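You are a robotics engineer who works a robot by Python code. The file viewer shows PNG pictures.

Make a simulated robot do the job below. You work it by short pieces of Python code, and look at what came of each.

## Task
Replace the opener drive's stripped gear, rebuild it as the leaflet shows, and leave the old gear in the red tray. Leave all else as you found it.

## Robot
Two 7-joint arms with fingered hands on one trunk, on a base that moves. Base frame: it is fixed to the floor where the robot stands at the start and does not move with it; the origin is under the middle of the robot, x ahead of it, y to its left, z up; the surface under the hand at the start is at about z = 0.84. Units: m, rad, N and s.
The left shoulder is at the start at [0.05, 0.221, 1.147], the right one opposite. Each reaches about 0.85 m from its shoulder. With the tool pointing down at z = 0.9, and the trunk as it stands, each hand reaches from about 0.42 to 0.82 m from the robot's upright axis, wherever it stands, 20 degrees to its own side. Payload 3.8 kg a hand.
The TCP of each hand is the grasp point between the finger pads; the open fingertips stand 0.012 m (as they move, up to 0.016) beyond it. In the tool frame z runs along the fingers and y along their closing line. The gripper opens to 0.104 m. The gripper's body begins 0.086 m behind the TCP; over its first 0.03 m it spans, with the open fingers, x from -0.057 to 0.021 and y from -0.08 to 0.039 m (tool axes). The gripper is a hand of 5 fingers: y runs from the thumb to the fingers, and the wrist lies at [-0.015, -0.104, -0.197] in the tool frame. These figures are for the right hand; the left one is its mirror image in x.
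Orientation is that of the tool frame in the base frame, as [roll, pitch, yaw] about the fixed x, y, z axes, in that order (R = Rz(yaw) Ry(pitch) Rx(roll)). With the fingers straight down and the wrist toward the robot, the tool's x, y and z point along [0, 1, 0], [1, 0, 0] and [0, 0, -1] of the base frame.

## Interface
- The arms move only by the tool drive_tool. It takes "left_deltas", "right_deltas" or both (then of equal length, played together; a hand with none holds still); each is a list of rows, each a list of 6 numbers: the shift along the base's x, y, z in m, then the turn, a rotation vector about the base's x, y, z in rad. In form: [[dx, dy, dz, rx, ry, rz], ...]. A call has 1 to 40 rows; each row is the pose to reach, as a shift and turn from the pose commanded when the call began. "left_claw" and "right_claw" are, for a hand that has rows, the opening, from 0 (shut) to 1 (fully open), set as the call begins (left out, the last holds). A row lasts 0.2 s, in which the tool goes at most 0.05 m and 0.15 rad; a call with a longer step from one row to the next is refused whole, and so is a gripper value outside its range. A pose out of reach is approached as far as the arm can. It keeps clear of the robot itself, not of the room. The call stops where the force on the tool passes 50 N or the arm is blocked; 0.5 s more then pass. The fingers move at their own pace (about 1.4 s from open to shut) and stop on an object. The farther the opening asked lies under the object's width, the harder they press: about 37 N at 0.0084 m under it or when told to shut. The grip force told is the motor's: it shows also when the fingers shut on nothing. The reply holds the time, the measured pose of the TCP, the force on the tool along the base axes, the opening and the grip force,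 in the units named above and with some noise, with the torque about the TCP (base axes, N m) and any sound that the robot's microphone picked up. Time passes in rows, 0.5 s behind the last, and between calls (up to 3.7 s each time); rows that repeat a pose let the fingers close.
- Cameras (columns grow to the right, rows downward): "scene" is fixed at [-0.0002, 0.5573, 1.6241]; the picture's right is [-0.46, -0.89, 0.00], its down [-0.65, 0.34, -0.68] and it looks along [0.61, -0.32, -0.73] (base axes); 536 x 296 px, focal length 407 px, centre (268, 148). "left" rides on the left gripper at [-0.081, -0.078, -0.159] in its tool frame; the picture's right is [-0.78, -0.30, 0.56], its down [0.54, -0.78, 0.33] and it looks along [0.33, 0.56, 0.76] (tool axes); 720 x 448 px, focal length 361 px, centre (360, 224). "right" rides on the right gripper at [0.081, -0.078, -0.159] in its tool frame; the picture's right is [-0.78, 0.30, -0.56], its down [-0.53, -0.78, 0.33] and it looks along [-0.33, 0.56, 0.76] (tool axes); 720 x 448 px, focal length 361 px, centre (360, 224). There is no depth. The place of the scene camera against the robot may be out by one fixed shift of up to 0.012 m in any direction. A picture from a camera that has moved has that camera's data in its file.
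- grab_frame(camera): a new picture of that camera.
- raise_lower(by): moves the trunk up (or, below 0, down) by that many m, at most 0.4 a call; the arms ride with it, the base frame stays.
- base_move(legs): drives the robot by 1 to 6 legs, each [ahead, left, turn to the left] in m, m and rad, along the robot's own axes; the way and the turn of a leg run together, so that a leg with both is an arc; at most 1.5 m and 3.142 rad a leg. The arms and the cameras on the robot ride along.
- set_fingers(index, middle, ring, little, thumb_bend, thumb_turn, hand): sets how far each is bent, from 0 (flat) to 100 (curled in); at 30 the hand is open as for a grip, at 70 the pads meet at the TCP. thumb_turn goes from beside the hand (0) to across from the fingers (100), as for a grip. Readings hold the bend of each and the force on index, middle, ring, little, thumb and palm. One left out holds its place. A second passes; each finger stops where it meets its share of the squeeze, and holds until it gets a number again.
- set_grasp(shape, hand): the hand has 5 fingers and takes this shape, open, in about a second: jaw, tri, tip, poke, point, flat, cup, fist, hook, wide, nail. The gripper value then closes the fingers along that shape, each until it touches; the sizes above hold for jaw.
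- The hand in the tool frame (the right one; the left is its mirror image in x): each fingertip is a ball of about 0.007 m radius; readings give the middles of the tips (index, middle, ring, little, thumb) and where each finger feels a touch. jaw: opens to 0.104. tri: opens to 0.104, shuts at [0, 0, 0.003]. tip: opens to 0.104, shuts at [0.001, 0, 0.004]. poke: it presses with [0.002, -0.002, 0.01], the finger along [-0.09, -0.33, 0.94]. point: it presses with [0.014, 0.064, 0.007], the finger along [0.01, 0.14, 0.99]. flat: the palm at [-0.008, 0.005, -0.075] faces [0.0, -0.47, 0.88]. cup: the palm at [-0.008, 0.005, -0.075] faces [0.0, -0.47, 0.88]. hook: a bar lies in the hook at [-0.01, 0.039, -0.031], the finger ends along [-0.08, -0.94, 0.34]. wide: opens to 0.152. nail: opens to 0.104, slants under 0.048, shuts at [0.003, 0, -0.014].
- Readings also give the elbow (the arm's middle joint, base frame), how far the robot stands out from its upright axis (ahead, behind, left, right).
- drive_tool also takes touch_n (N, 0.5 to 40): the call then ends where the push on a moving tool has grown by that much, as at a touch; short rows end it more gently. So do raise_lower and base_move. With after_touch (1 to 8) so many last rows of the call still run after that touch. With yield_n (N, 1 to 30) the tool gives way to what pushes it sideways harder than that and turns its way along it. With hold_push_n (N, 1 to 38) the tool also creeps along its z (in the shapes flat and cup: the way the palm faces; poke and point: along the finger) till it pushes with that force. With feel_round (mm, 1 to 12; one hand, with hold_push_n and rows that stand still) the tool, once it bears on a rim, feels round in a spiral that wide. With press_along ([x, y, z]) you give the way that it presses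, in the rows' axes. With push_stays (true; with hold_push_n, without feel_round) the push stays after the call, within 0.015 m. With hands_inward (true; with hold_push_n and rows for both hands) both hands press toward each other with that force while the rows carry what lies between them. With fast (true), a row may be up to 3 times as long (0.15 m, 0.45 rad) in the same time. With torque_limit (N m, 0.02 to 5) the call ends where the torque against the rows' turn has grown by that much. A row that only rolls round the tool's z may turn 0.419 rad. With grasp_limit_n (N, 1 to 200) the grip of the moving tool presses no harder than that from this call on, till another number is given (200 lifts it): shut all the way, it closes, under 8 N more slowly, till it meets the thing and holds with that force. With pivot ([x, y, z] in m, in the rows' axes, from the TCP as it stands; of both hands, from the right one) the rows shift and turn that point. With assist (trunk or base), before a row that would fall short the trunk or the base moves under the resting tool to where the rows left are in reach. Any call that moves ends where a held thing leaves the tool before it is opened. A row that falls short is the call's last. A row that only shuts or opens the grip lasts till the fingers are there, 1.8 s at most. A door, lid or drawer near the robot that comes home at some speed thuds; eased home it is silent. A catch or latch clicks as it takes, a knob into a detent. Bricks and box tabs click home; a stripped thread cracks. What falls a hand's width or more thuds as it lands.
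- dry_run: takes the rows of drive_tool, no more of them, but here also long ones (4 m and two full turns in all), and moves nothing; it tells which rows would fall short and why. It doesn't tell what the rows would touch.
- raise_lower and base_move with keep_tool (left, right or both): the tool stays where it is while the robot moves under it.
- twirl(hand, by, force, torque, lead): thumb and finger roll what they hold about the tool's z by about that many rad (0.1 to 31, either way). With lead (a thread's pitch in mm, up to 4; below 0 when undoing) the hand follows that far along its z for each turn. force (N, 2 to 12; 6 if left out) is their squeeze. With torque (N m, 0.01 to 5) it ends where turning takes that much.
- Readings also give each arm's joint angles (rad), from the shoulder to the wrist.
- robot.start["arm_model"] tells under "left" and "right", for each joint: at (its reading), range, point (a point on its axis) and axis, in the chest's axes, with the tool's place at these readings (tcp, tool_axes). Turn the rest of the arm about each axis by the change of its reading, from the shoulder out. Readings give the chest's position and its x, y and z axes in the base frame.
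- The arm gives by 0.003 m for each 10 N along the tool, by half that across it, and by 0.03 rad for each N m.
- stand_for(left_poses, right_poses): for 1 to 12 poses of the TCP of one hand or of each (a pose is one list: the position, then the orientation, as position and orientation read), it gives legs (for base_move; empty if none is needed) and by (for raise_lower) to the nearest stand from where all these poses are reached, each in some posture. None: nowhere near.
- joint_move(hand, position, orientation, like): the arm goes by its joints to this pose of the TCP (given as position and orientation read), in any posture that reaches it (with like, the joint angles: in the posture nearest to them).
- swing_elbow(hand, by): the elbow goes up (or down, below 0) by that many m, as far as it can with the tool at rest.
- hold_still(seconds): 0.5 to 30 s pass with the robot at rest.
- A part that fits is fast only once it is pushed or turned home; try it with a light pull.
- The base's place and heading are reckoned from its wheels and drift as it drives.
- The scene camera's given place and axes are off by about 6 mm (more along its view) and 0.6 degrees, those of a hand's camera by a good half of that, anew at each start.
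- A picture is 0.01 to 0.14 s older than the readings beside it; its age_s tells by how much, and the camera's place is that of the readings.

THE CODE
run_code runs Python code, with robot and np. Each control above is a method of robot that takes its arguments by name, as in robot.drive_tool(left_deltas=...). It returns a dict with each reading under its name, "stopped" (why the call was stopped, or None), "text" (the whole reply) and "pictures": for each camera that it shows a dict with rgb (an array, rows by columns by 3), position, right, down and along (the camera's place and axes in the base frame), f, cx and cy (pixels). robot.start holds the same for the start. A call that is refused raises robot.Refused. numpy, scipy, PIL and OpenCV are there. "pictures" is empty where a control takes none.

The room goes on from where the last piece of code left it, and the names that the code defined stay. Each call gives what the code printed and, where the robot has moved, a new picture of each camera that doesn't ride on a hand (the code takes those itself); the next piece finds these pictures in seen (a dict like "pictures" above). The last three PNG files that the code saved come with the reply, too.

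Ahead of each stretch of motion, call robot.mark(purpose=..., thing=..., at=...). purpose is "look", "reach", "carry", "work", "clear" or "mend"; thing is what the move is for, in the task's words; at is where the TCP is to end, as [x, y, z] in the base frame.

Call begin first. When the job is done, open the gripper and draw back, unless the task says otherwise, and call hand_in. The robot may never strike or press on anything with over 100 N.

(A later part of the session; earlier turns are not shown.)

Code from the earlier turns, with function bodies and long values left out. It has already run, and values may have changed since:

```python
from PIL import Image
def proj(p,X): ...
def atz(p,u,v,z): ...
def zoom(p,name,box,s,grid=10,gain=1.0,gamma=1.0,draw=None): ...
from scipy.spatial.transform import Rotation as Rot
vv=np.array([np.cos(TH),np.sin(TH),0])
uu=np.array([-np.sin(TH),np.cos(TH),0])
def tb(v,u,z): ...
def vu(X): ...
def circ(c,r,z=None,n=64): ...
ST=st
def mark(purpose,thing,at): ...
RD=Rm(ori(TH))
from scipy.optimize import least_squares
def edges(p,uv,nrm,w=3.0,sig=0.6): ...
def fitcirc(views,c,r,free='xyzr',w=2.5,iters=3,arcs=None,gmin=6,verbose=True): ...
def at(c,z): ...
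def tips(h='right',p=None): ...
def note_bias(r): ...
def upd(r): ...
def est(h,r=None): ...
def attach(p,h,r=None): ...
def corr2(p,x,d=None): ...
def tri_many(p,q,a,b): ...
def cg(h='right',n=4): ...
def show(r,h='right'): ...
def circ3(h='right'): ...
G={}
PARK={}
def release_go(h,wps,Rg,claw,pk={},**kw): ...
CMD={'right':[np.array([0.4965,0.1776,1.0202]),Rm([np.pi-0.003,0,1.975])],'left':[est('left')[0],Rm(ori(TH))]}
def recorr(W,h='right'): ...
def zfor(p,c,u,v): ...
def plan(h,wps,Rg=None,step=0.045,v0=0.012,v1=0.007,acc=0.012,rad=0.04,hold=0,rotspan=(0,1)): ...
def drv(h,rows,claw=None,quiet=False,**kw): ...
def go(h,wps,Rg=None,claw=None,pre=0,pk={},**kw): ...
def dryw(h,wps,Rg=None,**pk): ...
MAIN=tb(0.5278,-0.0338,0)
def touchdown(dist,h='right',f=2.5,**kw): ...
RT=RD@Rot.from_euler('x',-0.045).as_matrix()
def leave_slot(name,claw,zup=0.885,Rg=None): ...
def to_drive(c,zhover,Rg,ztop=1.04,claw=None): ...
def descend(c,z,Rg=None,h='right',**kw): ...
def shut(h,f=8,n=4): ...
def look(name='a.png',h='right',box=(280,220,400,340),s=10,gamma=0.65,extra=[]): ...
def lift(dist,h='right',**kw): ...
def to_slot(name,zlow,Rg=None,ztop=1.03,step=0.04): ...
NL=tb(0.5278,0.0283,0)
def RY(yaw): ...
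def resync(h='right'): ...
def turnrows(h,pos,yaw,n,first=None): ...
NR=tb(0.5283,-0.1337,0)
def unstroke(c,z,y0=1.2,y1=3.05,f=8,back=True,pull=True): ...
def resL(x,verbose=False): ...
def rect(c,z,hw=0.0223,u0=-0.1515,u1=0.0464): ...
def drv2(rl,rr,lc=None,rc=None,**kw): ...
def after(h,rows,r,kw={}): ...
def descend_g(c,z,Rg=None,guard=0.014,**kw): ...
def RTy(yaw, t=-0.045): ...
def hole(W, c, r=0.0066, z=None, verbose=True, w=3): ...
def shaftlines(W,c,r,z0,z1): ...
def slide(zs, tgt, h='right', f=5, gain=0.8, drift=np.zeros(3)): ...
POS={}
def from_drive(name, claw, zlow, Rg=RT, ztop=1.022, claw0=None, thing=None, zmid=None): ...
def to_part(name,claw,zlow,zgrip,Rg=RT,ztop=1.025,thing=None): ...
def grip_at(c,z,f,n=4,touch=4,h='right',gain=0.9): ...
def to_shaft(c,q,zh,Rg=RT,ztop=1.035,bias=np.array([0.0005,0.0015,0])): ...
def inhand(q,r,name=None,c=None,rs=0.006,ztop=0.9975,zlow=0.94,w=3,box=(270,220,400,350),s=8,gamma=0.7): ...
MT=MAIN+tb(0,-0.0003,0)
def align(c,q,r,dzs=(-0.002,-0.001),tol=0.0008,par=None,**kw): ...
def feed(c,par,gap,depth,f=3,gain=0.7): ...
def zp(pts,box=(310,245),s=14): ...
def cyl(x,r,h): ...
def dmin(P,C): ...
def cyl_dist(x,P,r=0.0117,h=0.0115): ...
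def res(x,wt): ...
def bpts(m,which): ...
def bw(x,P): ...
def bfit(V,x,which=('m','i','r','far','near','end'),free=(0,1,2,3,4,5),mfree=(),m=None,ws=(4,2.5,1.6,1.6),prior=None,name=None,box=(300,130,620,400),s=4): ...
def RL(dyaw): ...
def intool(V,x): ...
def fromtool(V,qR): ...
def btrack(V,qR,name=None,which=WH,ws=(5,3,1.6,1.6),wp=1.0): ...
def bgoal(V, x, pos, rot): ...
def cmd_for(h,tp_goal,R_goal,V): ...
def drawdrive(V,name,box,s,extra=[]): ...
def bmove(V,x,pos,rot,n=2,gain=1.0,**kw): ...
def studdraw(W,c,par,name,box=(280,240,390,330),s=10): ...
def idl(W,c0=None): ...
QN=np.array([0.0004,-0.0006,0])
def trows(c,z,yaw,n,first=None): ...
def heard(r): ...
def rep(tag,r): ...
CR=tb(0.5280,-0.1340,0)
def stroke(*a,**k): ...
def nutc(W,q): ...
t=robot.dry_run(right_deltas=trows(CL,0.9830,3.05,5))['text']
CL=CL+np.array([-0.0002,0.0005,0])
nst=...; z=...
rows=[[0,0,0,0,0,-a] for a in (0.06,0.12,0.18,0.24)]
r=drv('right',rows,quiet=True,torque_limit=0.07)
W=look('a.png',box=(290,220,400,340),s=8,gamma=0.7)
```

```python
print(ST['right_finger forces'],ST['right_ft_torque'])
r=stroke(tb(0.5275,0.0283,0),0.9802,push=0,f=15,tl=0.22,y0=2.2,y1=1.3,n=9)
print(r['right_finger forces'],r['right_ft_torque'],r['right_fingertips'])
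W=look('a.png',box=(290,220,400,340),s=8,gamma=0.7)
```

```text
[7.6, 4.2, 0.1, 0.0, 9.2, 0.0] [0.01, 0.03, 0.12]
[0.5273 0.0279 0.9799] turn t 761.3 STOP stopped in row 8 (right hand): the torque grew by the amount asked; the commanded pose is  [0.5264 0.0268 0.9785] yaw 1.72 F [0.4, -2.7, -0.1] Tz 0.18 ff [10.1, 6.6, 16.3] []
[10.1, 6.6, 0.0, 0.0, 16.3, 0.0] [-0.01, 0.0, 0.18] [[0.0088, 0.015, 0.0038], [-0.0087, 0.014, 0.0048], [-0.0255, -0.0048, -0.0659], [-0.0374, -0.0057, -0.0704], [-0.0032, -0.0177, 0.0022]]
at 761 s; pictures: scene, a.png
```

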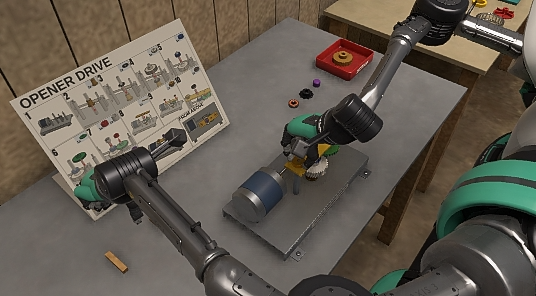

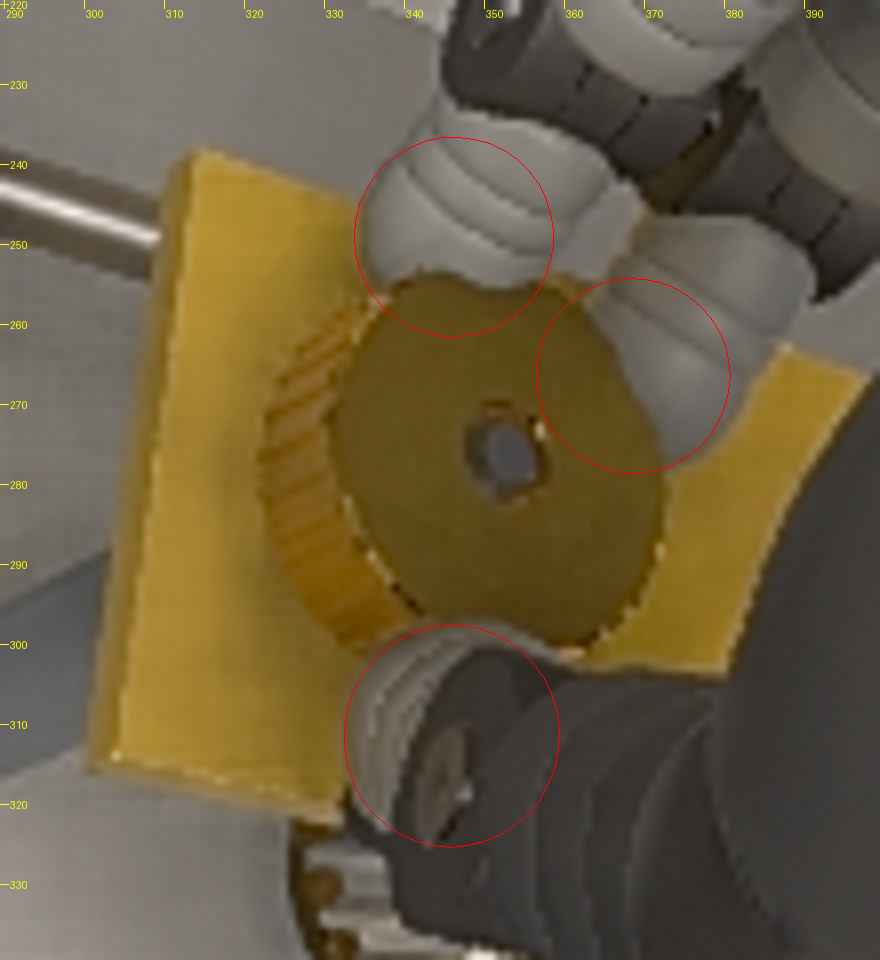

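```python
p=CMD['right'][0]
mark('reach','thumb nut',at(NR,0.979))
tgR=at(CR,0.9793)-at(RTy(2.2)@QN,0)
wps=[at(p,1.03),at(tgR,1.03),at(tgR,0.992)]
assert dryw('right',wps,RTy(2.2))
go('right',wps,RTy(2.2),claw=0.42,pre=1,pk=dict(step=0.025,rad=0.018,v0=0.008,v1=0.007,rotspan=(0.15,0.9)))
W=cg(); X=fitcirc([W],at(NR,0.980),0.0135,free='xy',w=4)[:3]
e=est('right')[0]; d=at(X+tb(0.0008,-0.0005,0),0.9793)-e; print(vu(d))
zoom(W,'a.png',(280,230,400,340),8,gamma=0.7,draw=[(circ(X,0.0135),(255,0,0))])
if np.linalg.norm(d[:2])<0.004:
    r=drv('right',[d*0.45,d*0.8,d],touch_n=4,quiet=True); rep('down',r)
    mark('work','thumb nut',at(NR,0.979))
    rows=[[0.]*6]*2+[[0,0,0,0,0,-0.1*(i+1)] for i in range(9)]
    r=drv('right',rows,claw=0.0,grasp_limit_n=15,torque_limit=0.22,quiet=True); rep('snug',r); resync('right')
    print(r['right_fingertips'])
    W=look('b.png',box=(290,220,400,340),s=8,gamma=0.7)
```

```text
t 765.4 stopped: None | pos [0.5383, 0.0896, 0.9918] est [0.538  0.0889 0.9929] vu [ 0.5291 -0.1321] ori [3.093, -0.004, 2.191]
   F [0.4, 0.1, -0.3] Fvu [ 0.4 -0.1 -0.3] T [0.0, -0.01, 0.01] w 0.0443 grip 0.0 ff [0.0, 0.1, 0.0, 0.0, 0.1, 0.0] tips [[0.0096, 0.0294, 0.0041], [-0.0093, 0.0288, 0.0048], [-0.0002, -0.0301, 0.0026]]
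   rows 13 cmd [0.5385 0.0867 0.992 ] est-cmd mm [-0.5  2.2  0.9] q [1.868, 0.702, -1.628, 2.265, -2.126, 1.391, -1.714]
circle [0.5369 0.0866 0.98   0.0135] vu [ 0.5271 -0.1338  0.98  ] med 0.21 n 90
[-0.0012 -0.0022 -0.0136]
down t 766.4  [ 0.5266 -0.1353  0.979 ] yaw 2.191 F [-1.0, -0.1, -0.1] Tz -0.02 ff [0.1, 0.0, 0.1] []
snug t 770.5 STOP stopped in row 8 (right hand): the torque grew by the amount asked; the commanded pose is  [ 0.5274 -0.1344  0.9789] yaw 1.66 F [-1.4, 0.0, 0.3] Tz 0.24 ff [9.1, 6.7, 15.2] []
[[0.0087, 0.0142, 0.0041], [-0.0091, 0.0133, 0.0037], [-0.0246, -0.0038, -0.0659], [-0.0373, -0.007, -0.0701], [-0.0016, -0.0189, 0.0029]]
at 770 s; pictures: scene, a.png, b.png
```

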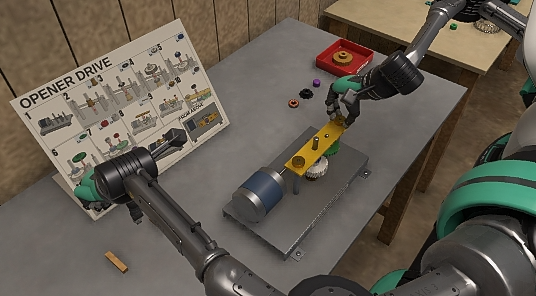

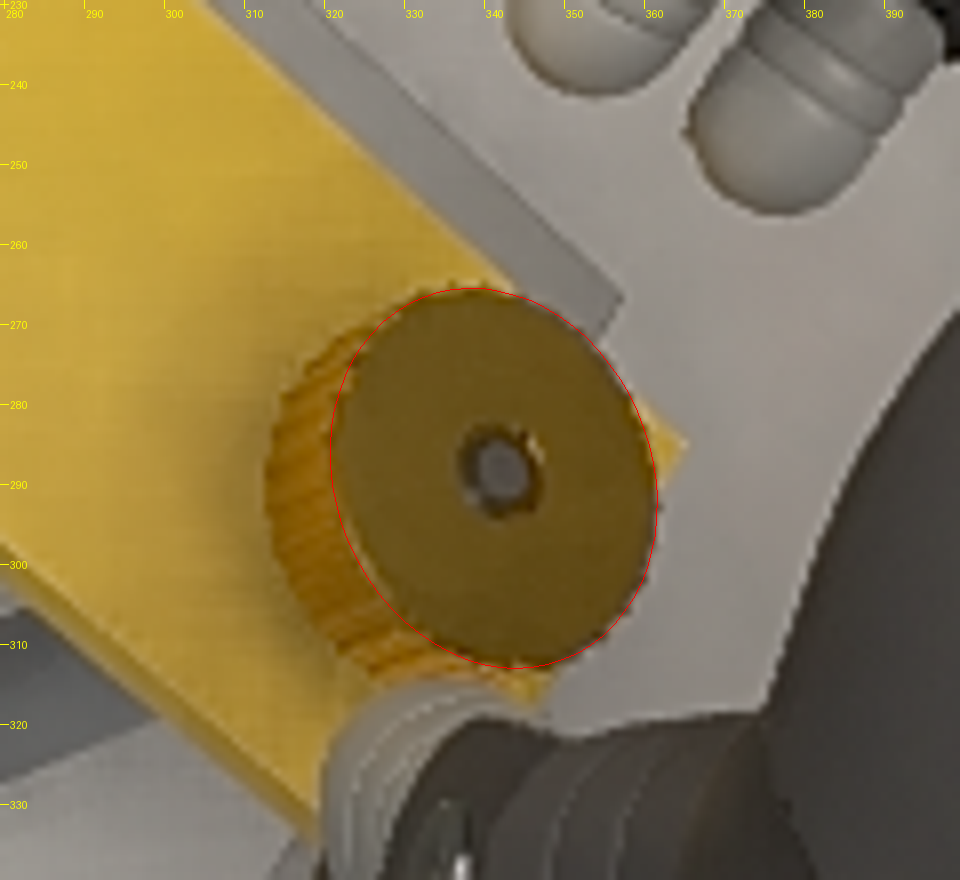

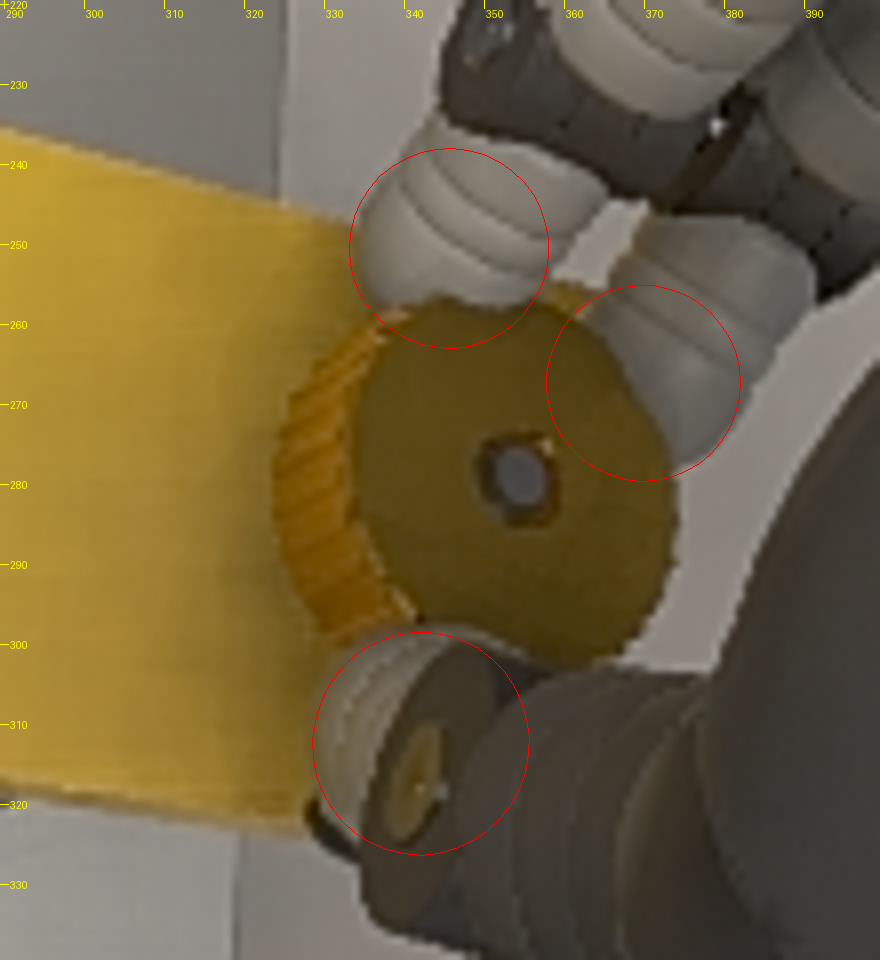

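```python
p=CMD['right'][0]; c=POS['bearing']
mark('reach','bearing',at(c,0.853))
wps=[at(p,1.012),at(p+(c-p)*0.6,1.0),at(c,0.93),at(c,0.874)]
assert dryw('right',wps,RT)
go('right',wps,RT,claw=0.48,pre=1,pk=dict(step=0.045,rad=0.018,v0=0.008,v1=0.006,rotspan=(0.1,0.9)))
W=look('b.png',box=(270,220,400,350),s=8,gamma=0.8,extra=[(circ(POS['bearing'],0.009),(0,255,0))])
par,q=hole(W,POS['bearing'],r=0.009,z=0.85,w=3)
ims=[]
for V_ in (G['bearing']['W'],G['bearing']['held'],PARK['bearing']['W']):
    zoom(V_,'t.png',(310,230,390,330),6,gamma=0.7); ims.append(Image.open('t.png').copy()); print(vu(V_['tool'][0]))
M=Image.new('RGB',(1440,600))
for i,im in enumerate(ims): M.paste(im,(i*480,0))
M.save('a.png')
```

```text
t 774.5 stopped: None | pos [0.7649, 0.0715, 0.876] est [0.7643 0.0717 0.8759] vu [ 0.7299 -0.2377] ori [3.098, -0.008, 1.971]
   F [-0.1, 0.0, 0.1] Fvu [-0.1  0.   0.1] T [0.0, -0.01, -0.02] w 0.0497 grip 0.0 ff [0.0, 0.1, 0.1, 0.0, 0.0, 0.0] tips [[0.0093, 0.0317, 0.0041], [-0.0076, 0.0317, 0.0048], [0.0006, -0.0332, 0.0029]]
   rows 12 cmd [0.7644 0.0707 0.874 ] est-cmd mm [-0.1  1.   1.9] q [1.642, 0.656, -1.749, 1.557, -2.255, 0.995, -1.963]
hole vu [ 0.7292 -0.2389  0.85  ] r 0.00899 tool [-1.3 -1.8 25.8] px [331.1 291.4]
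[ 0.5275 -0.0336  0.9769]
[ 0.528  -0.0345  1.0243]
[ 0.7295 -0.2411  0.8533]
at 774 s; pictures: scene, b.png, t.png, a.png
```

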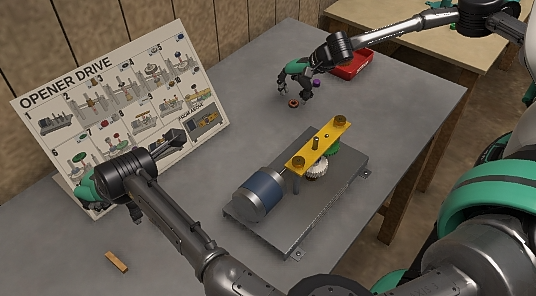

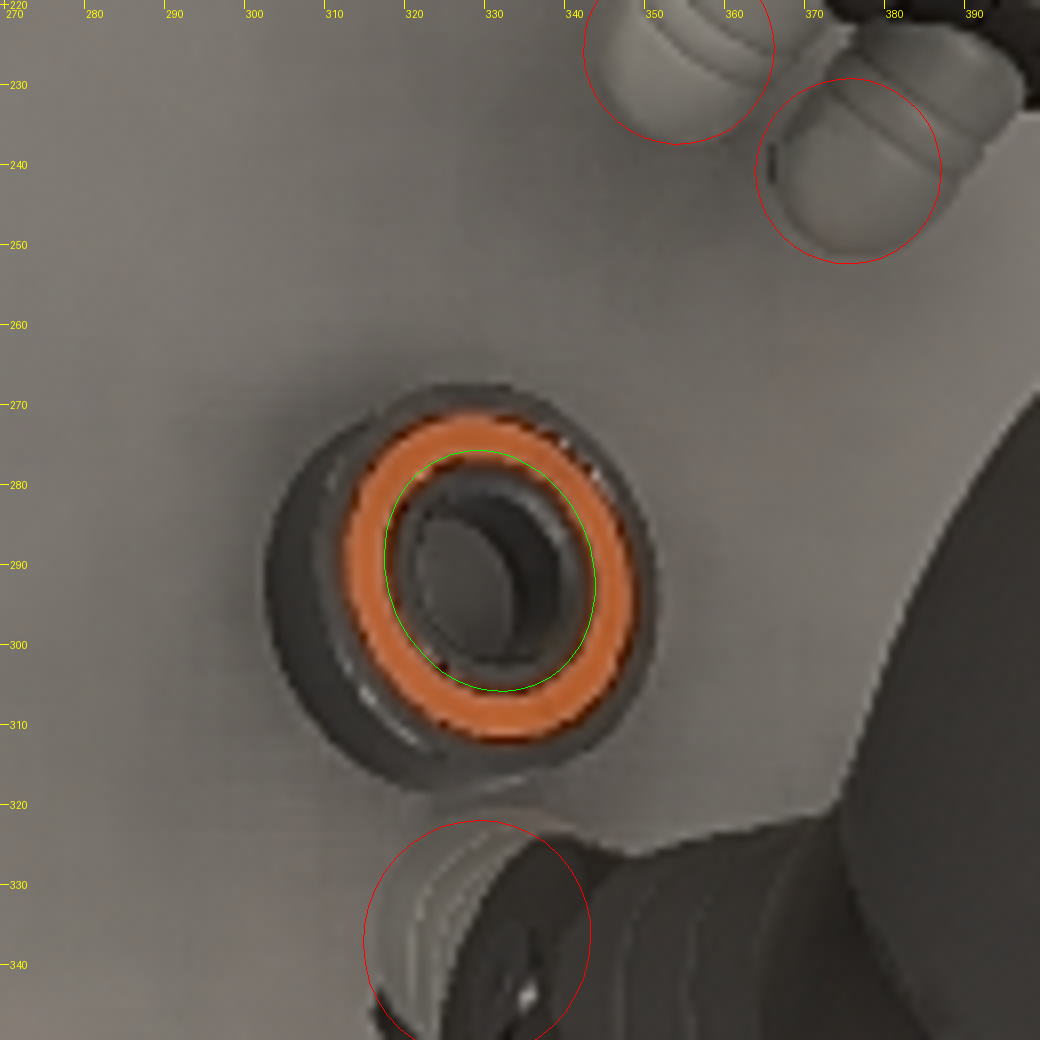

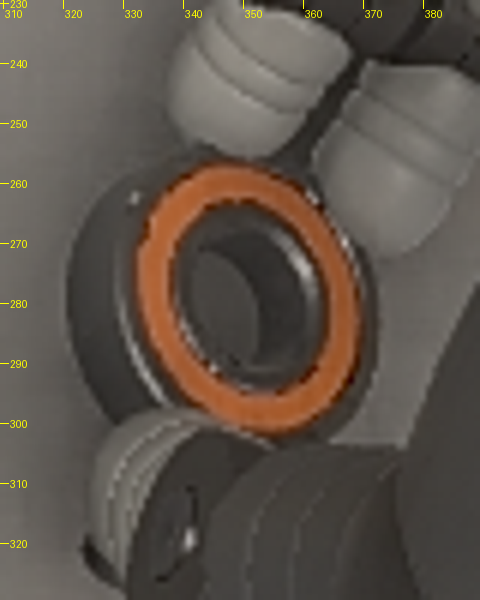

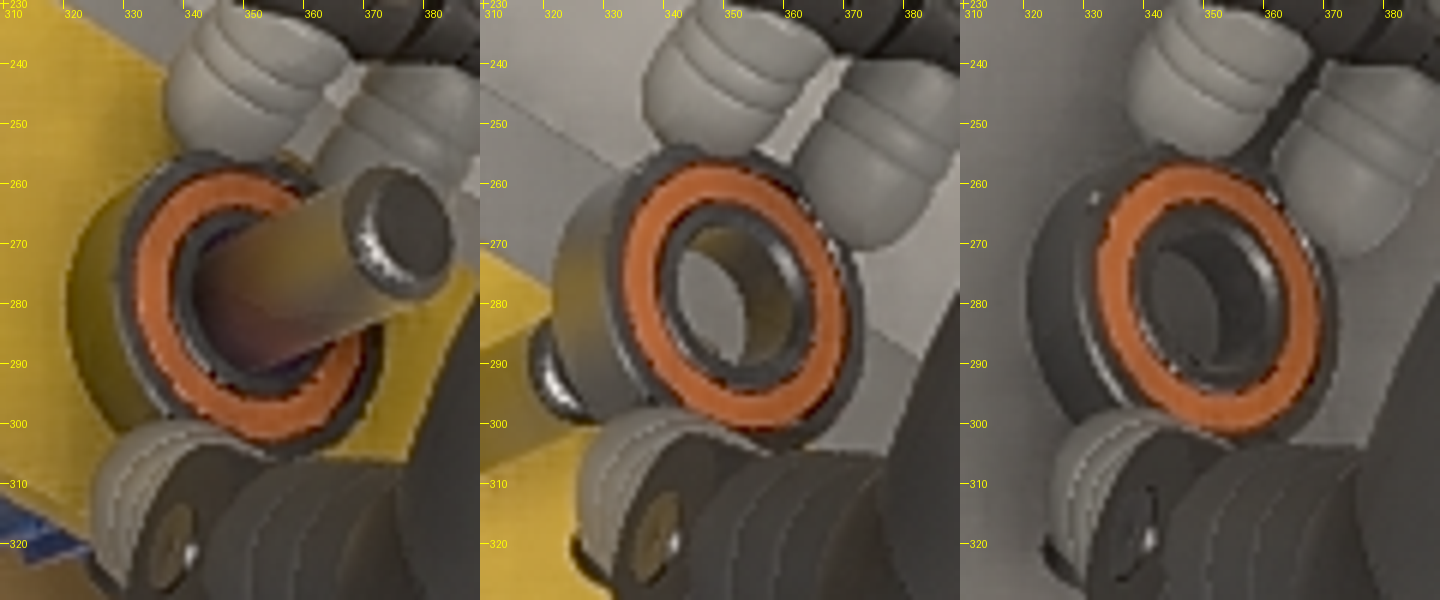

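```python
c=par[:3]+tb(0.0006,0,0)
e=est('right')[0]; d=at(c,0.861)-e; d[:2]*=0.9
drv('right',[d*0.55,d],quiet=True)
e=est('right')[0]; d=at(c,0.8495)-e; d[:2]*=0.5
r=drv('right',[np.r_[d[:2],d[2]*f] for f in (0.35,0.55,0.7,0.85,1.0)],touch_n=2.5)
r=drv('right',[[0,0,0]]*4,claw=0.0,grasp_limit_n=8)
W=cg(); tp,Rt=W['tool']
par,q=hole(W,at(par,0.85),r=0.009,z=0.85,w=3)
G['bearing2']={'p':tp,'W':W,'q':q}
zoom(W,'b.png',(310,230,390,330),9,gamma=0.7,draw=[(circ(par[:3],par[3]),(255,255,0)),(circ(par[:3],0.0145,0.841),(0,255,0)),(circ(par[:3],0.0145,0.85),(0,255,0))])
```

```text
t 777.0 stopped: stopped in row 5 (right hand): the force on the tool changed by as much as was asked; the commanded pose now lies on the row's line, as far along as the tool got | pos [0.7659, 0.0703, 0.8523] est [0.765  0.0709 0.8527] vu [ 0.7303 -0.2387] ori [3.099, -0.007, 1.971]
   F [0.3, 0.4, 1.1] Fvu [0.4 0.2 1.1] T [0.0, 0.03, 0.03] w 0.0496 grip 0.1 ff [0.0, 0.1, 0.1, 0.0, 0.9, 0.0] tips [[0.0093, 0.0317, 0.0041], [-0.0076, 0.0317, 0.0048], [0.0006, -0.0332, 0.0029]]
  > right_touch: [-, -, -, -, [0.0035, -0.0369, 0.0123]]
  > stopped in row 5 (right hand): the force on the tool changed by as much as was asked; the commanded pose now lies on the row's line, as far along as the tool got
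   rows 5 cmd [0.7642 0.0696 0.8527] est-cmd mm [0.8 1.3 0. ] q [1.604, 0.644, -1.763, 1.531, -2.293, 0.96, -1.943]
t 779.2 stopped: None | pos [0.766, 0.0703, 0.8523] est [0.7658 0.0702 0.8531] vu [ 0.7307 -0.2397] ori [3.099, -0.007, 1.971]
   F [0.7, -0.3, 1.0] Fvu [ 0.5 -0.6  1. ] T [0.05, -0.01, -0.01] w 0.0209 grip 5.1 ff [2.5, 3.6, 0.0, 0.0, 6.2, 0.0] tips [[0.0089, 0.0151, 0.0038], [-0.0092, 0.0147, 0.0044], [0.0001, -0.0229, 0.0031]]
  > left_mean force: [-0.11, 0.01, 0.08]
  > right_mean force: [-0.26, -0.14, 1.34]
  > right_touch: [[0.0059, 0.01, 0.0044], [-0.0069, 0.0103, 0.0044], -, -, [0.0001, -0.0168, 0.003]]
   rows 4 cmd [0.7642 0.0696 0.8527] est-cmd mm [1.6 0.6 0.3] q [1.604, 0.646, -1.763, 1.532, -2.297, 0.96, -1.939]
hole vu [ 0.7272 -0.2395  0.85  ] r 0.00903 tool [ 0.1 -3.7  2.9] px [348.7 285.1]
at 779 s; pictures: scene, b.png
```

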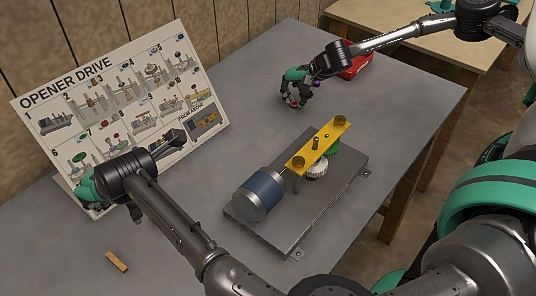

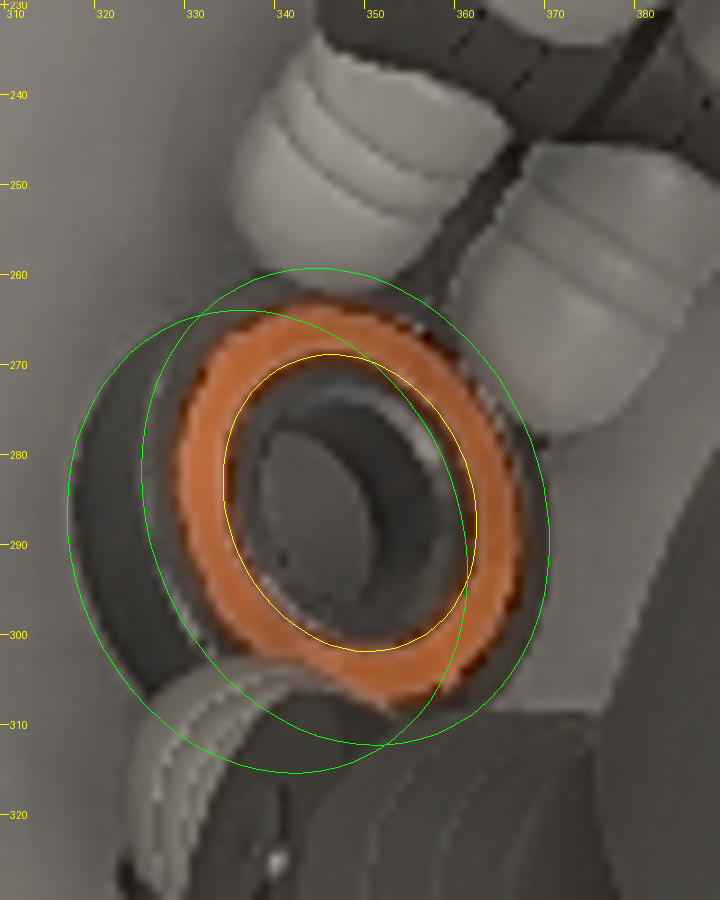

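```python
mark('carry','bearing',at(MAIN,0.977))
lift(0.018,quiet=True)
W,par,q1=inhand(q,0.009,'b.png',None,box=(310,230,390,330),s=9)
ff=ST['right_finger forces']; tz=[t[2] for t in ST['right_touch'] if t]
print(tz)
if np.linalg.norm(q1-q)<0.002 and max(tz)<0.0065:
    q=q1
    to_shaft(MT,q,1.019,ztop=1.03,bias=np.array([-0.0003,0.001,0]))
    W,par,q=inhand(q,0.009,'a.png',MT,zlow=0.9645)
    print(ST['right_touch'])
```

```text
hole vu [ 0.7257 -0.2392  0.8663] r 0.00893 tool [ 0.2 -4.   2.9] px [348.4 285.6]
   TCP [ 0.7296 -0.2395  0.8694] err [ 0.5  0.4 -1.4] ff [2.1, 2.9, 0.1, 0.0, 5.0, 0.0] hole-c 
[0.0055, 0.0062, 0.0049]
hole vu [ 0.7254 -0.2382  0.8659] r 0.00801 tool [ 0.8 -4.5  2.9] px [347.3 285.9]
   TCP [ 0.7298 -0.2391  0.8689] err [ 0.5  0.8 -1.8] ff [0.0, 0.0, 0.0, 0.0, 0.0, 0.0] hole-c [ 197.6 -204.1]
[[0.0062, 0.0101, 0.0055], [-0.0066, 0.0102, 0.0062], None, None, [0.0002, -0.018, 0.0049]]
at 781 s; pictures: scene, b.png, a.png
```

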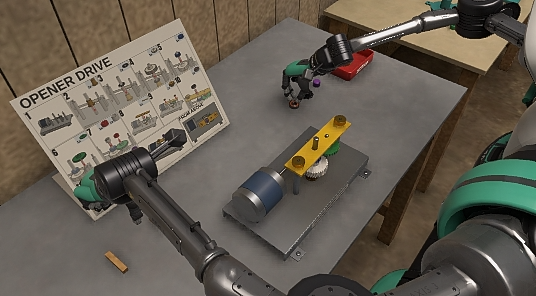

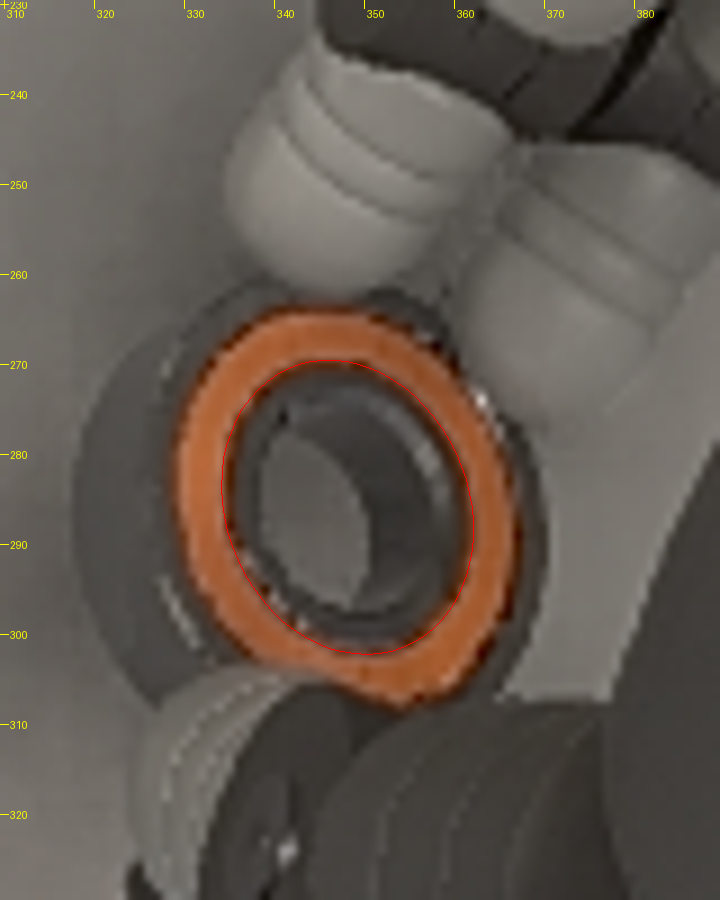

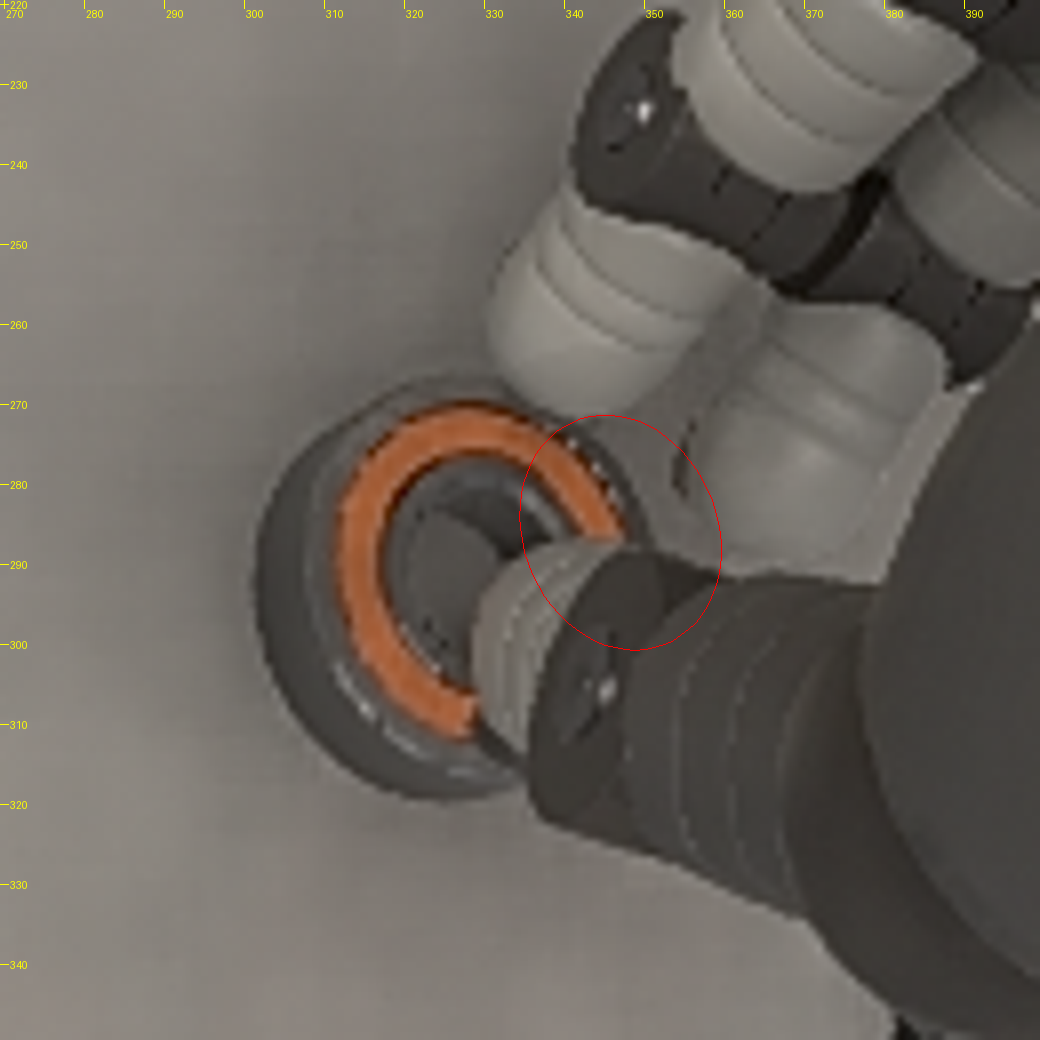

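```python
print(ST['text'].split('\n')[-2:])
resync('right')
mark('mend','bearing',at(POS['bearing'],0.85))
r=upd(robot.set_grasp(shape='nail',hand='right')); show(r)
W=cg(); par,q=hole(W,atz(W,329.5,291,0.8485),r=0.009,z=0.8485,w=3); POS['bearing']=par[:3]
e=est('right')[0]; d=at(par[:3],0.872)-tb(0,0.003,0)-e
rv=Rot.from_matrix(RD@CMD['right'][1].T).as_rotvec()
r=drv('right',[np.r_[d,rv]]*2,claw=0.38)
print(r['right_fingertips'],r['right_bend'])
W=look('a.png',box=(270,200,420,350),s=7,gamma=0.7)
```

```text
['chest axes: [[0.9102, 0.3938, -0.1282], [-0.3971, 0.9178, 0.0], [0.1177, 0.051, 0.9917]]', 'stopped in row 2 (right hand): the held thing left the tool; the commanded pose is now the measured one']
t 782.0 stopped: None | pos [0.7647, 0.0699, 0.8701] est [0.7652 0.0695 0.8692] vu [ 0.7298 -0.2401] ori [3.099, -0.007, 1.971]
   F [-0.2, -0.2, 0.1] Fvu [-0.3 -0.1  0.1] T [-0.02, 0.01, 0.02] w 0.0968 grip 0.1 ff [0.0, 0.0, 0.0, 0.1, 0.0, 0.0] tips [[0.0002, 0.0568, 0.003], [-0.0088, -0.0033, -0.0461], [0.0015, -0.0577, 0.0017]]
hole vu [ 0.7264 -0.2386  0.8485] r 0.00908 tool [ 1.3 -4.3 20.6] px [330.4 291.2]
t 785.4 stopped: None | pos [0.7629, 0.0665, 0.8733] est [0.763  0.0664 0.8728] vu [ 0.7266 -0.2421] ori [3.138, 0.002, 1.981]
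   F [0.3, -0.2, 1.1] Fvu [ 0.2 -0.3  1.1] T [0.01, -0.01, -0.01] w 0.0567 grip 0.0 ff [0.1, 0.1, 0.0, 0.1, 0.0, 0.1] tips [[0.0, 0.0348, -0.0062], [-0.0088, -0.0033, -0.047], [0.0003, -0.034, -0.0087]]
   rows 2 cmd [0.7622 0.0677 0.8717] est-cmd mm [ 0.8 -1.3  1.1] q [1.642, 0.656, -1.745, 1.541, -2.206, 1.005, -2.014]
[[0.0, 0.0348, -0.0062], [-0.0088, -0.0033, -0.047], [-0.0249, -0.0069, -0.0554], [-0.0364, -0.0091, -0.0622], [0.0003, -0.034, -0.0087]] [52.0, 93.0, 95.0, 96.0, 38.0, 100.0]
at 786 s; pictures: scene, a.png
```

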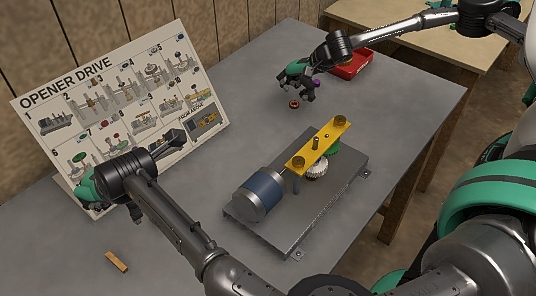

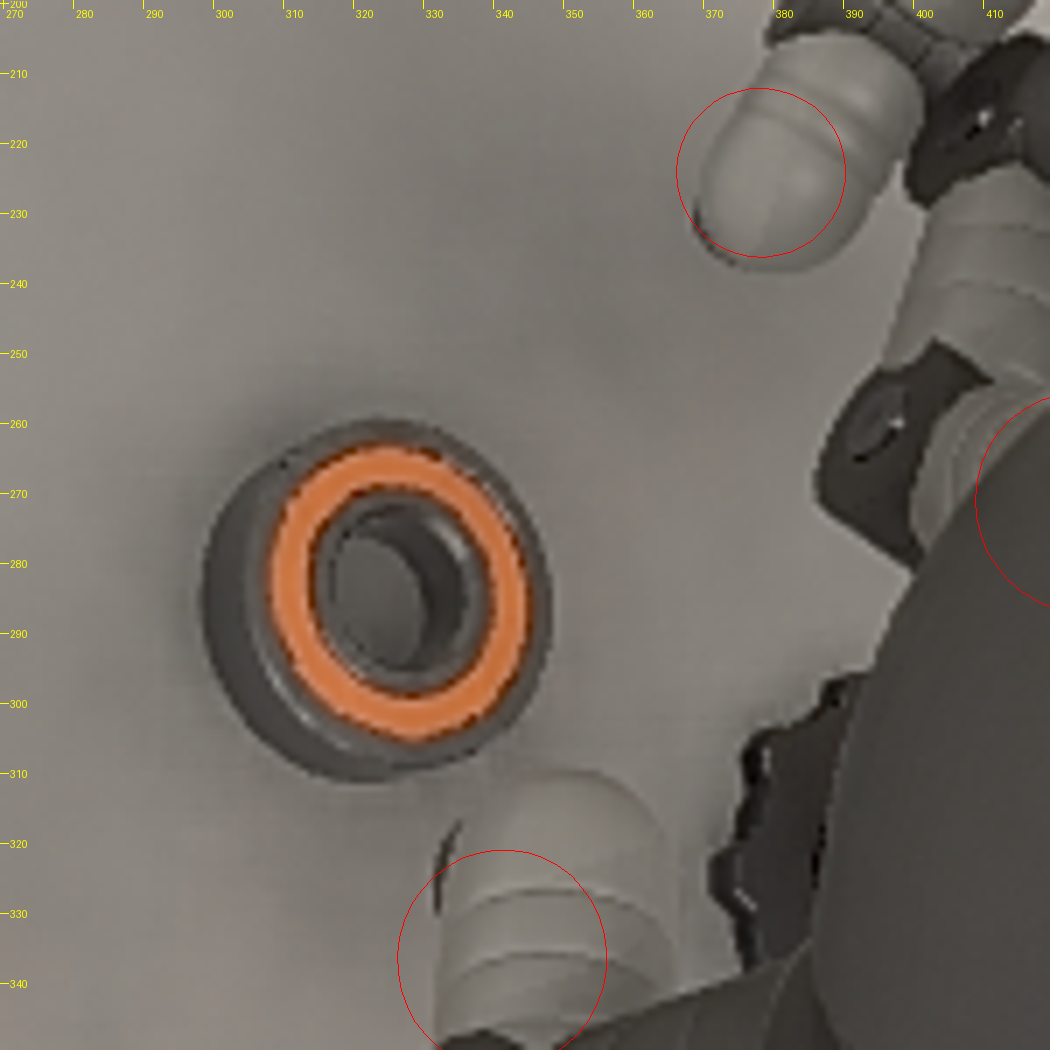

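```python
e=est('right')[0]; d=at(POS['bearing'],0.856)-tb(0,0.001,0)-e
r=drv('right',[d*0.5,d*0.85,d])
print(r['right_fingertips'],r['right_bend'])
W=look('a.png',box=(290,200,430,350),s=7,gamma=0.7)
par,q=hole(W,POS['bearing'],r=0.009,z=0.8485,w=3)
print([vu(t) for t in tips('right')[[0,4]]])
```

```text
t 786.5 stopped: None | pos [0.7614, 0.0692, 0.8547] est [0.7623 0.0686 0.855 ] vu [ 0.7269 -0.2398] ori [3.138, 0.002, 1.981]
   F [0.3, -0.6, 0.5] Fvu [ 0.  -0.7  0.5] T [0.03, -0.03, -0.02] w 0.0398 grip 0.0 ff [0.1, 0.1, 0.1, 0.0, 0.0, 0.0] tips [[0.0007, 0.0258, -0.0139], [-0.0088, -0.0033, -0.047], [0.0016, -0.0277, -0.0145]]
   rows 3 cmd [0.7611 0.0699 0.8549] est-cmd mm [ 1.3 -1.3  0.1] q [1.613, 0.639, -1.756, 1.518, -2.234, 0.981, -1.995]
[[0.0007, 0.0258, -0.0139], [-0.0088, -0.0033, -0.047], [-0.0249, -0.007, -0.0544], [-0.036, -0.0081, -0.0608], [0.0016, -0.0277, -0.0145]] [65.0, 93.0, 95.0, 96.0, 43.0, 100.0]
hole vu [ 0.7268 -0.2383  0.8485] r 0.00905 tool [ 1.5 -0.1  6.5] px [345.3 279.6]
[array([ 0.7526, -0.2391,  0.869 ]), array([ 0.6991, -0.2382,  0.8694])]
at 787 s; pictures: scene, a.png
```

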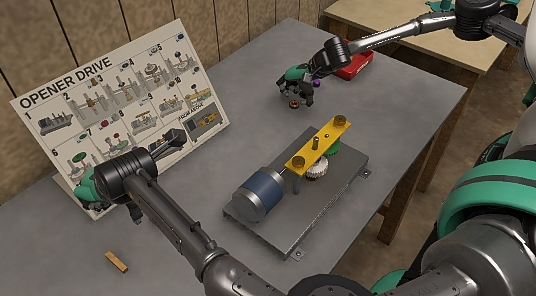

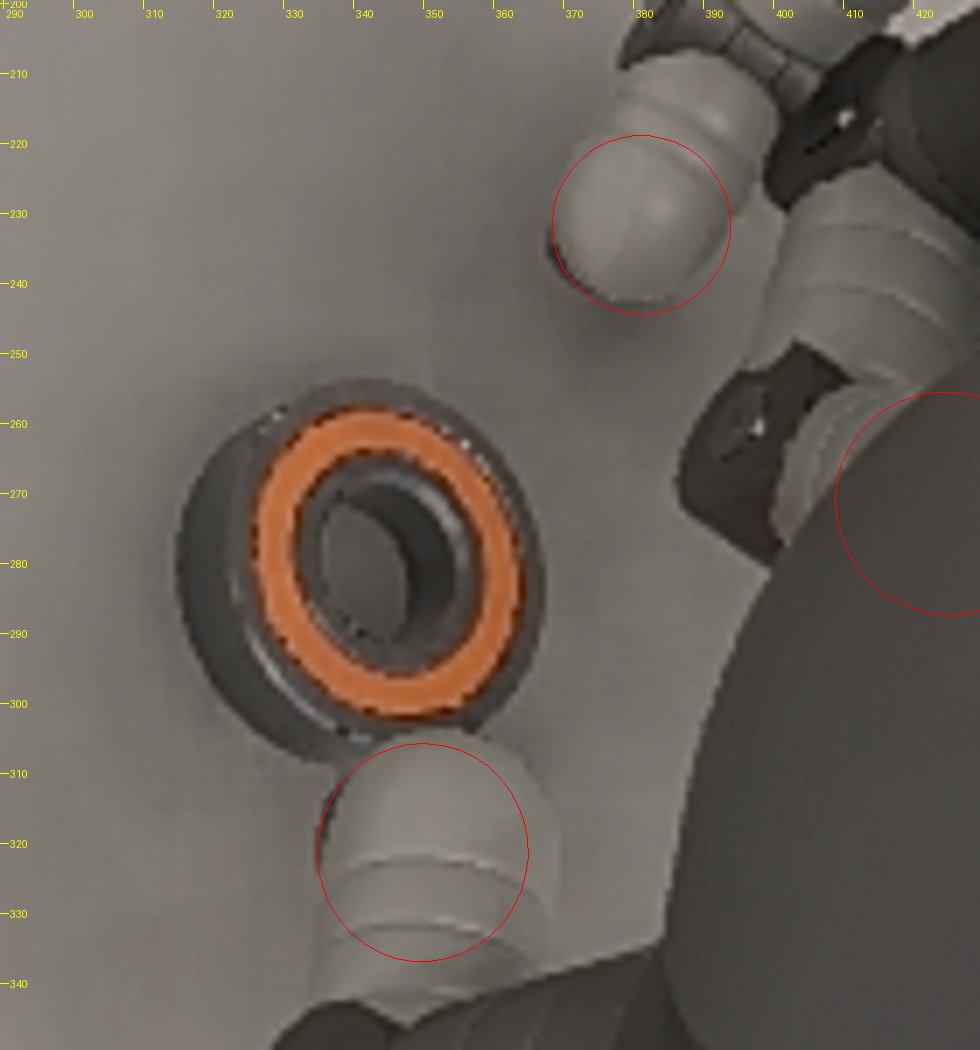

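```python
d=tb(0.0006,0.0003,0)
r=drv('right',[d+[0,0,-z] for z in (0.006,0.012,0.016,0.019,0.022,0.025)],touch_n=3)
z0=est('right')[0][2]
r=upd(robot.drive_tool(right_deltas=[[0.]*6]*4,right_claw=0.0,grasp_limit_n=5,hold_push_n=3)); show(r); resync('right')
W=cg(); tp,Rt=W['tool']
par,q=hole(W,at(par,0.8485),r=0.009,z=0.8485,w=3)
G['bearing3']={'p':tp,'W':W,'q':q}
zoom(W,'a.png',(320,220,420,330),8,gamma=0.7,draw=[(circ(par[:3],par[3]),(255,255,0))])
print(r['right_fingertips'])
```

```text
t 788.1 stopped: None | pos [0.7619, 0.0699, 0.8322] est [0.7617 0.0703 0.8327] vu [ 0.727 -0.238] ori [3.134, 0.002, 1.979]
   F [1.0, 0.1, 2.1] Fvu [ 1.  -0.3  2.1] T [0.0, -0.03, -0.01] w 0.04 grip 0.0 ff [1.5, 0.0, 0.1, 0.0, 0.3, 0.1] tips [[0.0007, 0.0258, -0.0139], [-0.0088, -0.0033, -0.047], [0.0016, -0.0277, -0.0145]]
  > right_touch: [[0.0048, 0.0228, -0.0074], -, -, -, [0.0004, -0.028, -0.0071]]
   rows 6 cmd [0.7615 0.0704 0.8299] est-cmd mm [ 0.2 -0.1  2.8] q [1.574, 0.621, -1.768, 1.489, -2.274, 0.946, -1.97]
t 789.4 stopped: None | pos [0.7622, 0.0701, 0.8317] est [0.763  0.0698 0.8327] vu [ 0.728 -0.239] ori [3.134, 0.002, 1.979]
   F [-0.6, -1.4, 2.8] Fvu [-1.1 -1.   2.8] T [0.04, 0.01, 0.03] w 0.0267 grip 4.7 ff [6.1, 0.1, 0.1, 0.0, 5.5, 0.0] tips [[0.002, 0.0187, -0.0143], [-0.0091, -0.0045, -0.0505], [0.0022, -0.0221, -0.0153]]
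  > left_mean force: [-0.1, 0.04, 0.15]
  > right_mean force: [0.42, 0.15, 2.66]
  > right_touch: [[0.0018, 0.0133, -0.01], -, -, -, [0.0004, -0.0171, -0.0131]]
hole vu [ 0.7275 -0.2392  0.8485] r 0.00918 tool [ -0.2  -0.4 -15.8] px [371.  272.3]
[[0.002, 0.0187, -0.0143], [-0.0091, -0.0045, -0.0505], [-0.0243, -0.0064, -0.0584], [-0.0358, -0.0079, -0.0642], [0.0022, -0.0221, -0.0153]]
at 789 s; pictures: scene, a.png
```

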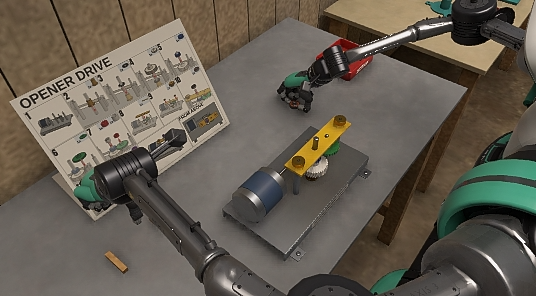

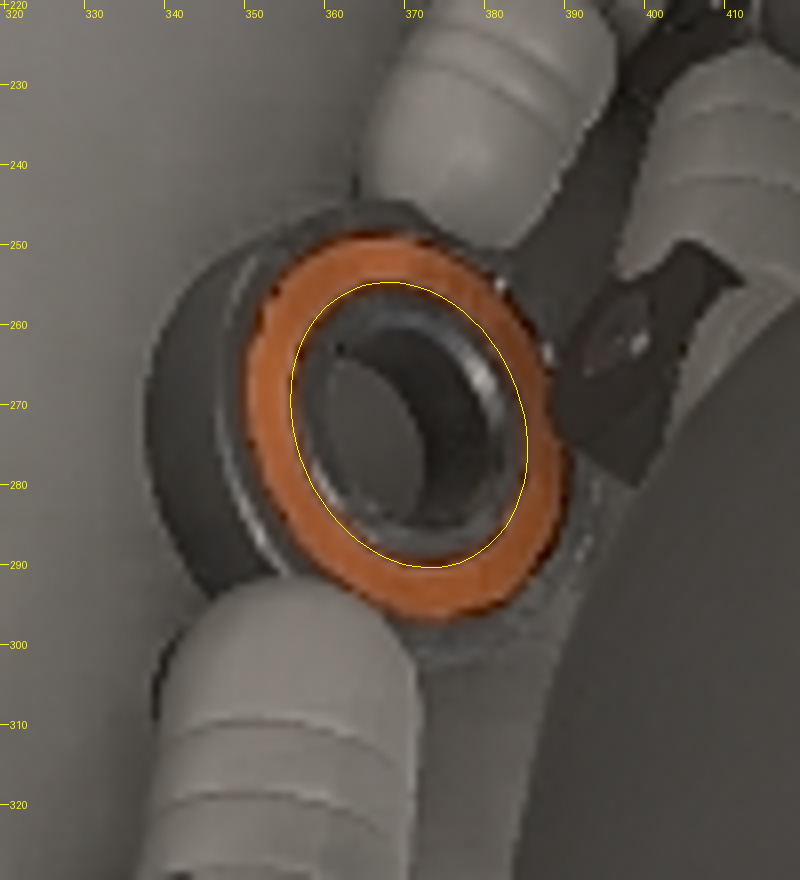

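```python
r=drv('right',[[0,0,0.004],[0,0,0.008],[0,0,0.008]])
q=np.array([0.0008,-0.0014,-0.0175])
def ringfit(W,q,name=None,c=None):
    # two circles of the orange seal: centre and tilt
    tp,Rt=W['tool']; x=np.r_[tp+Rt@q,0,0]; z0=x[2]; a=np.linspace(0,2*np.pi,72,endpoint=False); rr=[0.009,0.0122]
    def P(x,a,r_): return x[:3]+np.stack([r_*np.cos(a),r_*np.sin(a),0*a],1)@Rot.from_rotvec(x[3]*vv+x[4]*uu).as_matrix().T
    for w in (2.5,1.8,1.5):
        obs=[]
        for r_ in rr:
            uv=proj(W,P(x,a,r_)); tg=proj(W,P(x,a+1e-3,r_))-uv; tg/=np.linalg.norm(tg,axis=1)[:,None]; nr=np.stack([-tg[:,1],tg[:,0]],1)
            e,g,t=edges(W,uv,nr,w); obs.append((e,nr,g>15))
        def rs(y): return np.concatenate([(((proj(W,P(np.r_[y[:2],z0,y[2:4]],a,y[4+i]))-e)*nr).sum(1))[ok] for i,(e,nr,ok) in enumerate(obs)])
        so=least_squares(rs,np.r_[x[:2],x[3:],rr],x_scale=[.001,.001,.05,.05,.001,.001],loss='cauchy',f_scale=0.3); x=np.r_[so.x[:2],z0,so.x[2:4]]; rr=so.x[4:]
    q2=Rt.T@(x[:3]-tp); print('t',ST['t'],'ring vu',vu(x[:3]),'tool',(q2*1000).round(1),'tilt deg',np.degrees(x[3:]).round(1),'r',rr.round(5),'ff',ST['right_finger forces'],'' if c is None else (vu(x[:3]-c)[:2]*1000).round(1))
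    if name: zoom(W,name,(300,220,420,330),8,gamma=0.7,draw=[(P(x,a,r_),(0,255,255)) for r_ in rr]+([] if c is None else shaftlines(W,c,0.006,0.9645,0.9975)+[(circ(c,0.006,0.9975),(0,255,0))]))
    return x,q2
ringfit(G['bearing3']['W'],q)
W=cg(); x,q=ringfit(W,q,'a.png')
```

```text
t 790.5 stopped: None | pos [0.7637, 0.0689, 0.8385] est [0.7626 0.0694 0.8375] vu [ 0.7275 -0.2392] ori [3.135, 0.003, 1.978]
   F [0.0, 0.0, 0.0] Fvu [0. 0. 0.] T [0.03, -0.03, -0.02] w 0.0259 grip 3.1 ff [2.8, 0.0, 0.0, 0.0, 2.7, 0.0] tips [[0.0027, 0.0194, -0.014], [-0.0087, -0.0036, -0.0546], [0.0022, -0.0221, -0.0153]]
  > right_touch: [[0.0014, 0.0138, -0.0149], -, -, -, [0.0004, -0.0163, -0.0153]]
   rows 3 cmd [0.763  0.0698 0.8407] est-cmd mm [-0.4 -0.4 -3.2] q [1.583, 0.625, -1.765, 1.494, -2.262, 0.955, -1.981]
t 790.5 ring vu [ 0.7264 -0.2382  0.8502] tool [  0.8  -1.4 -17.5] tilt deg [0.3 0.6] r [0.0091 0.012 ] ff [2.8, 0.0, 0.0, 0.0, 2.7, 0.0] 
t 790.5 ring vu [ 0.726  -0.2379  0.855 ] tool [  1.2  -1.4 -17.5] tilt deg [0.5 2.8] r [0.009  0.0119] ff [2.8, 0.0, 0.0, 0.0, 2.7, 0.0]
at 790 s; pictures: scene, a.png
```

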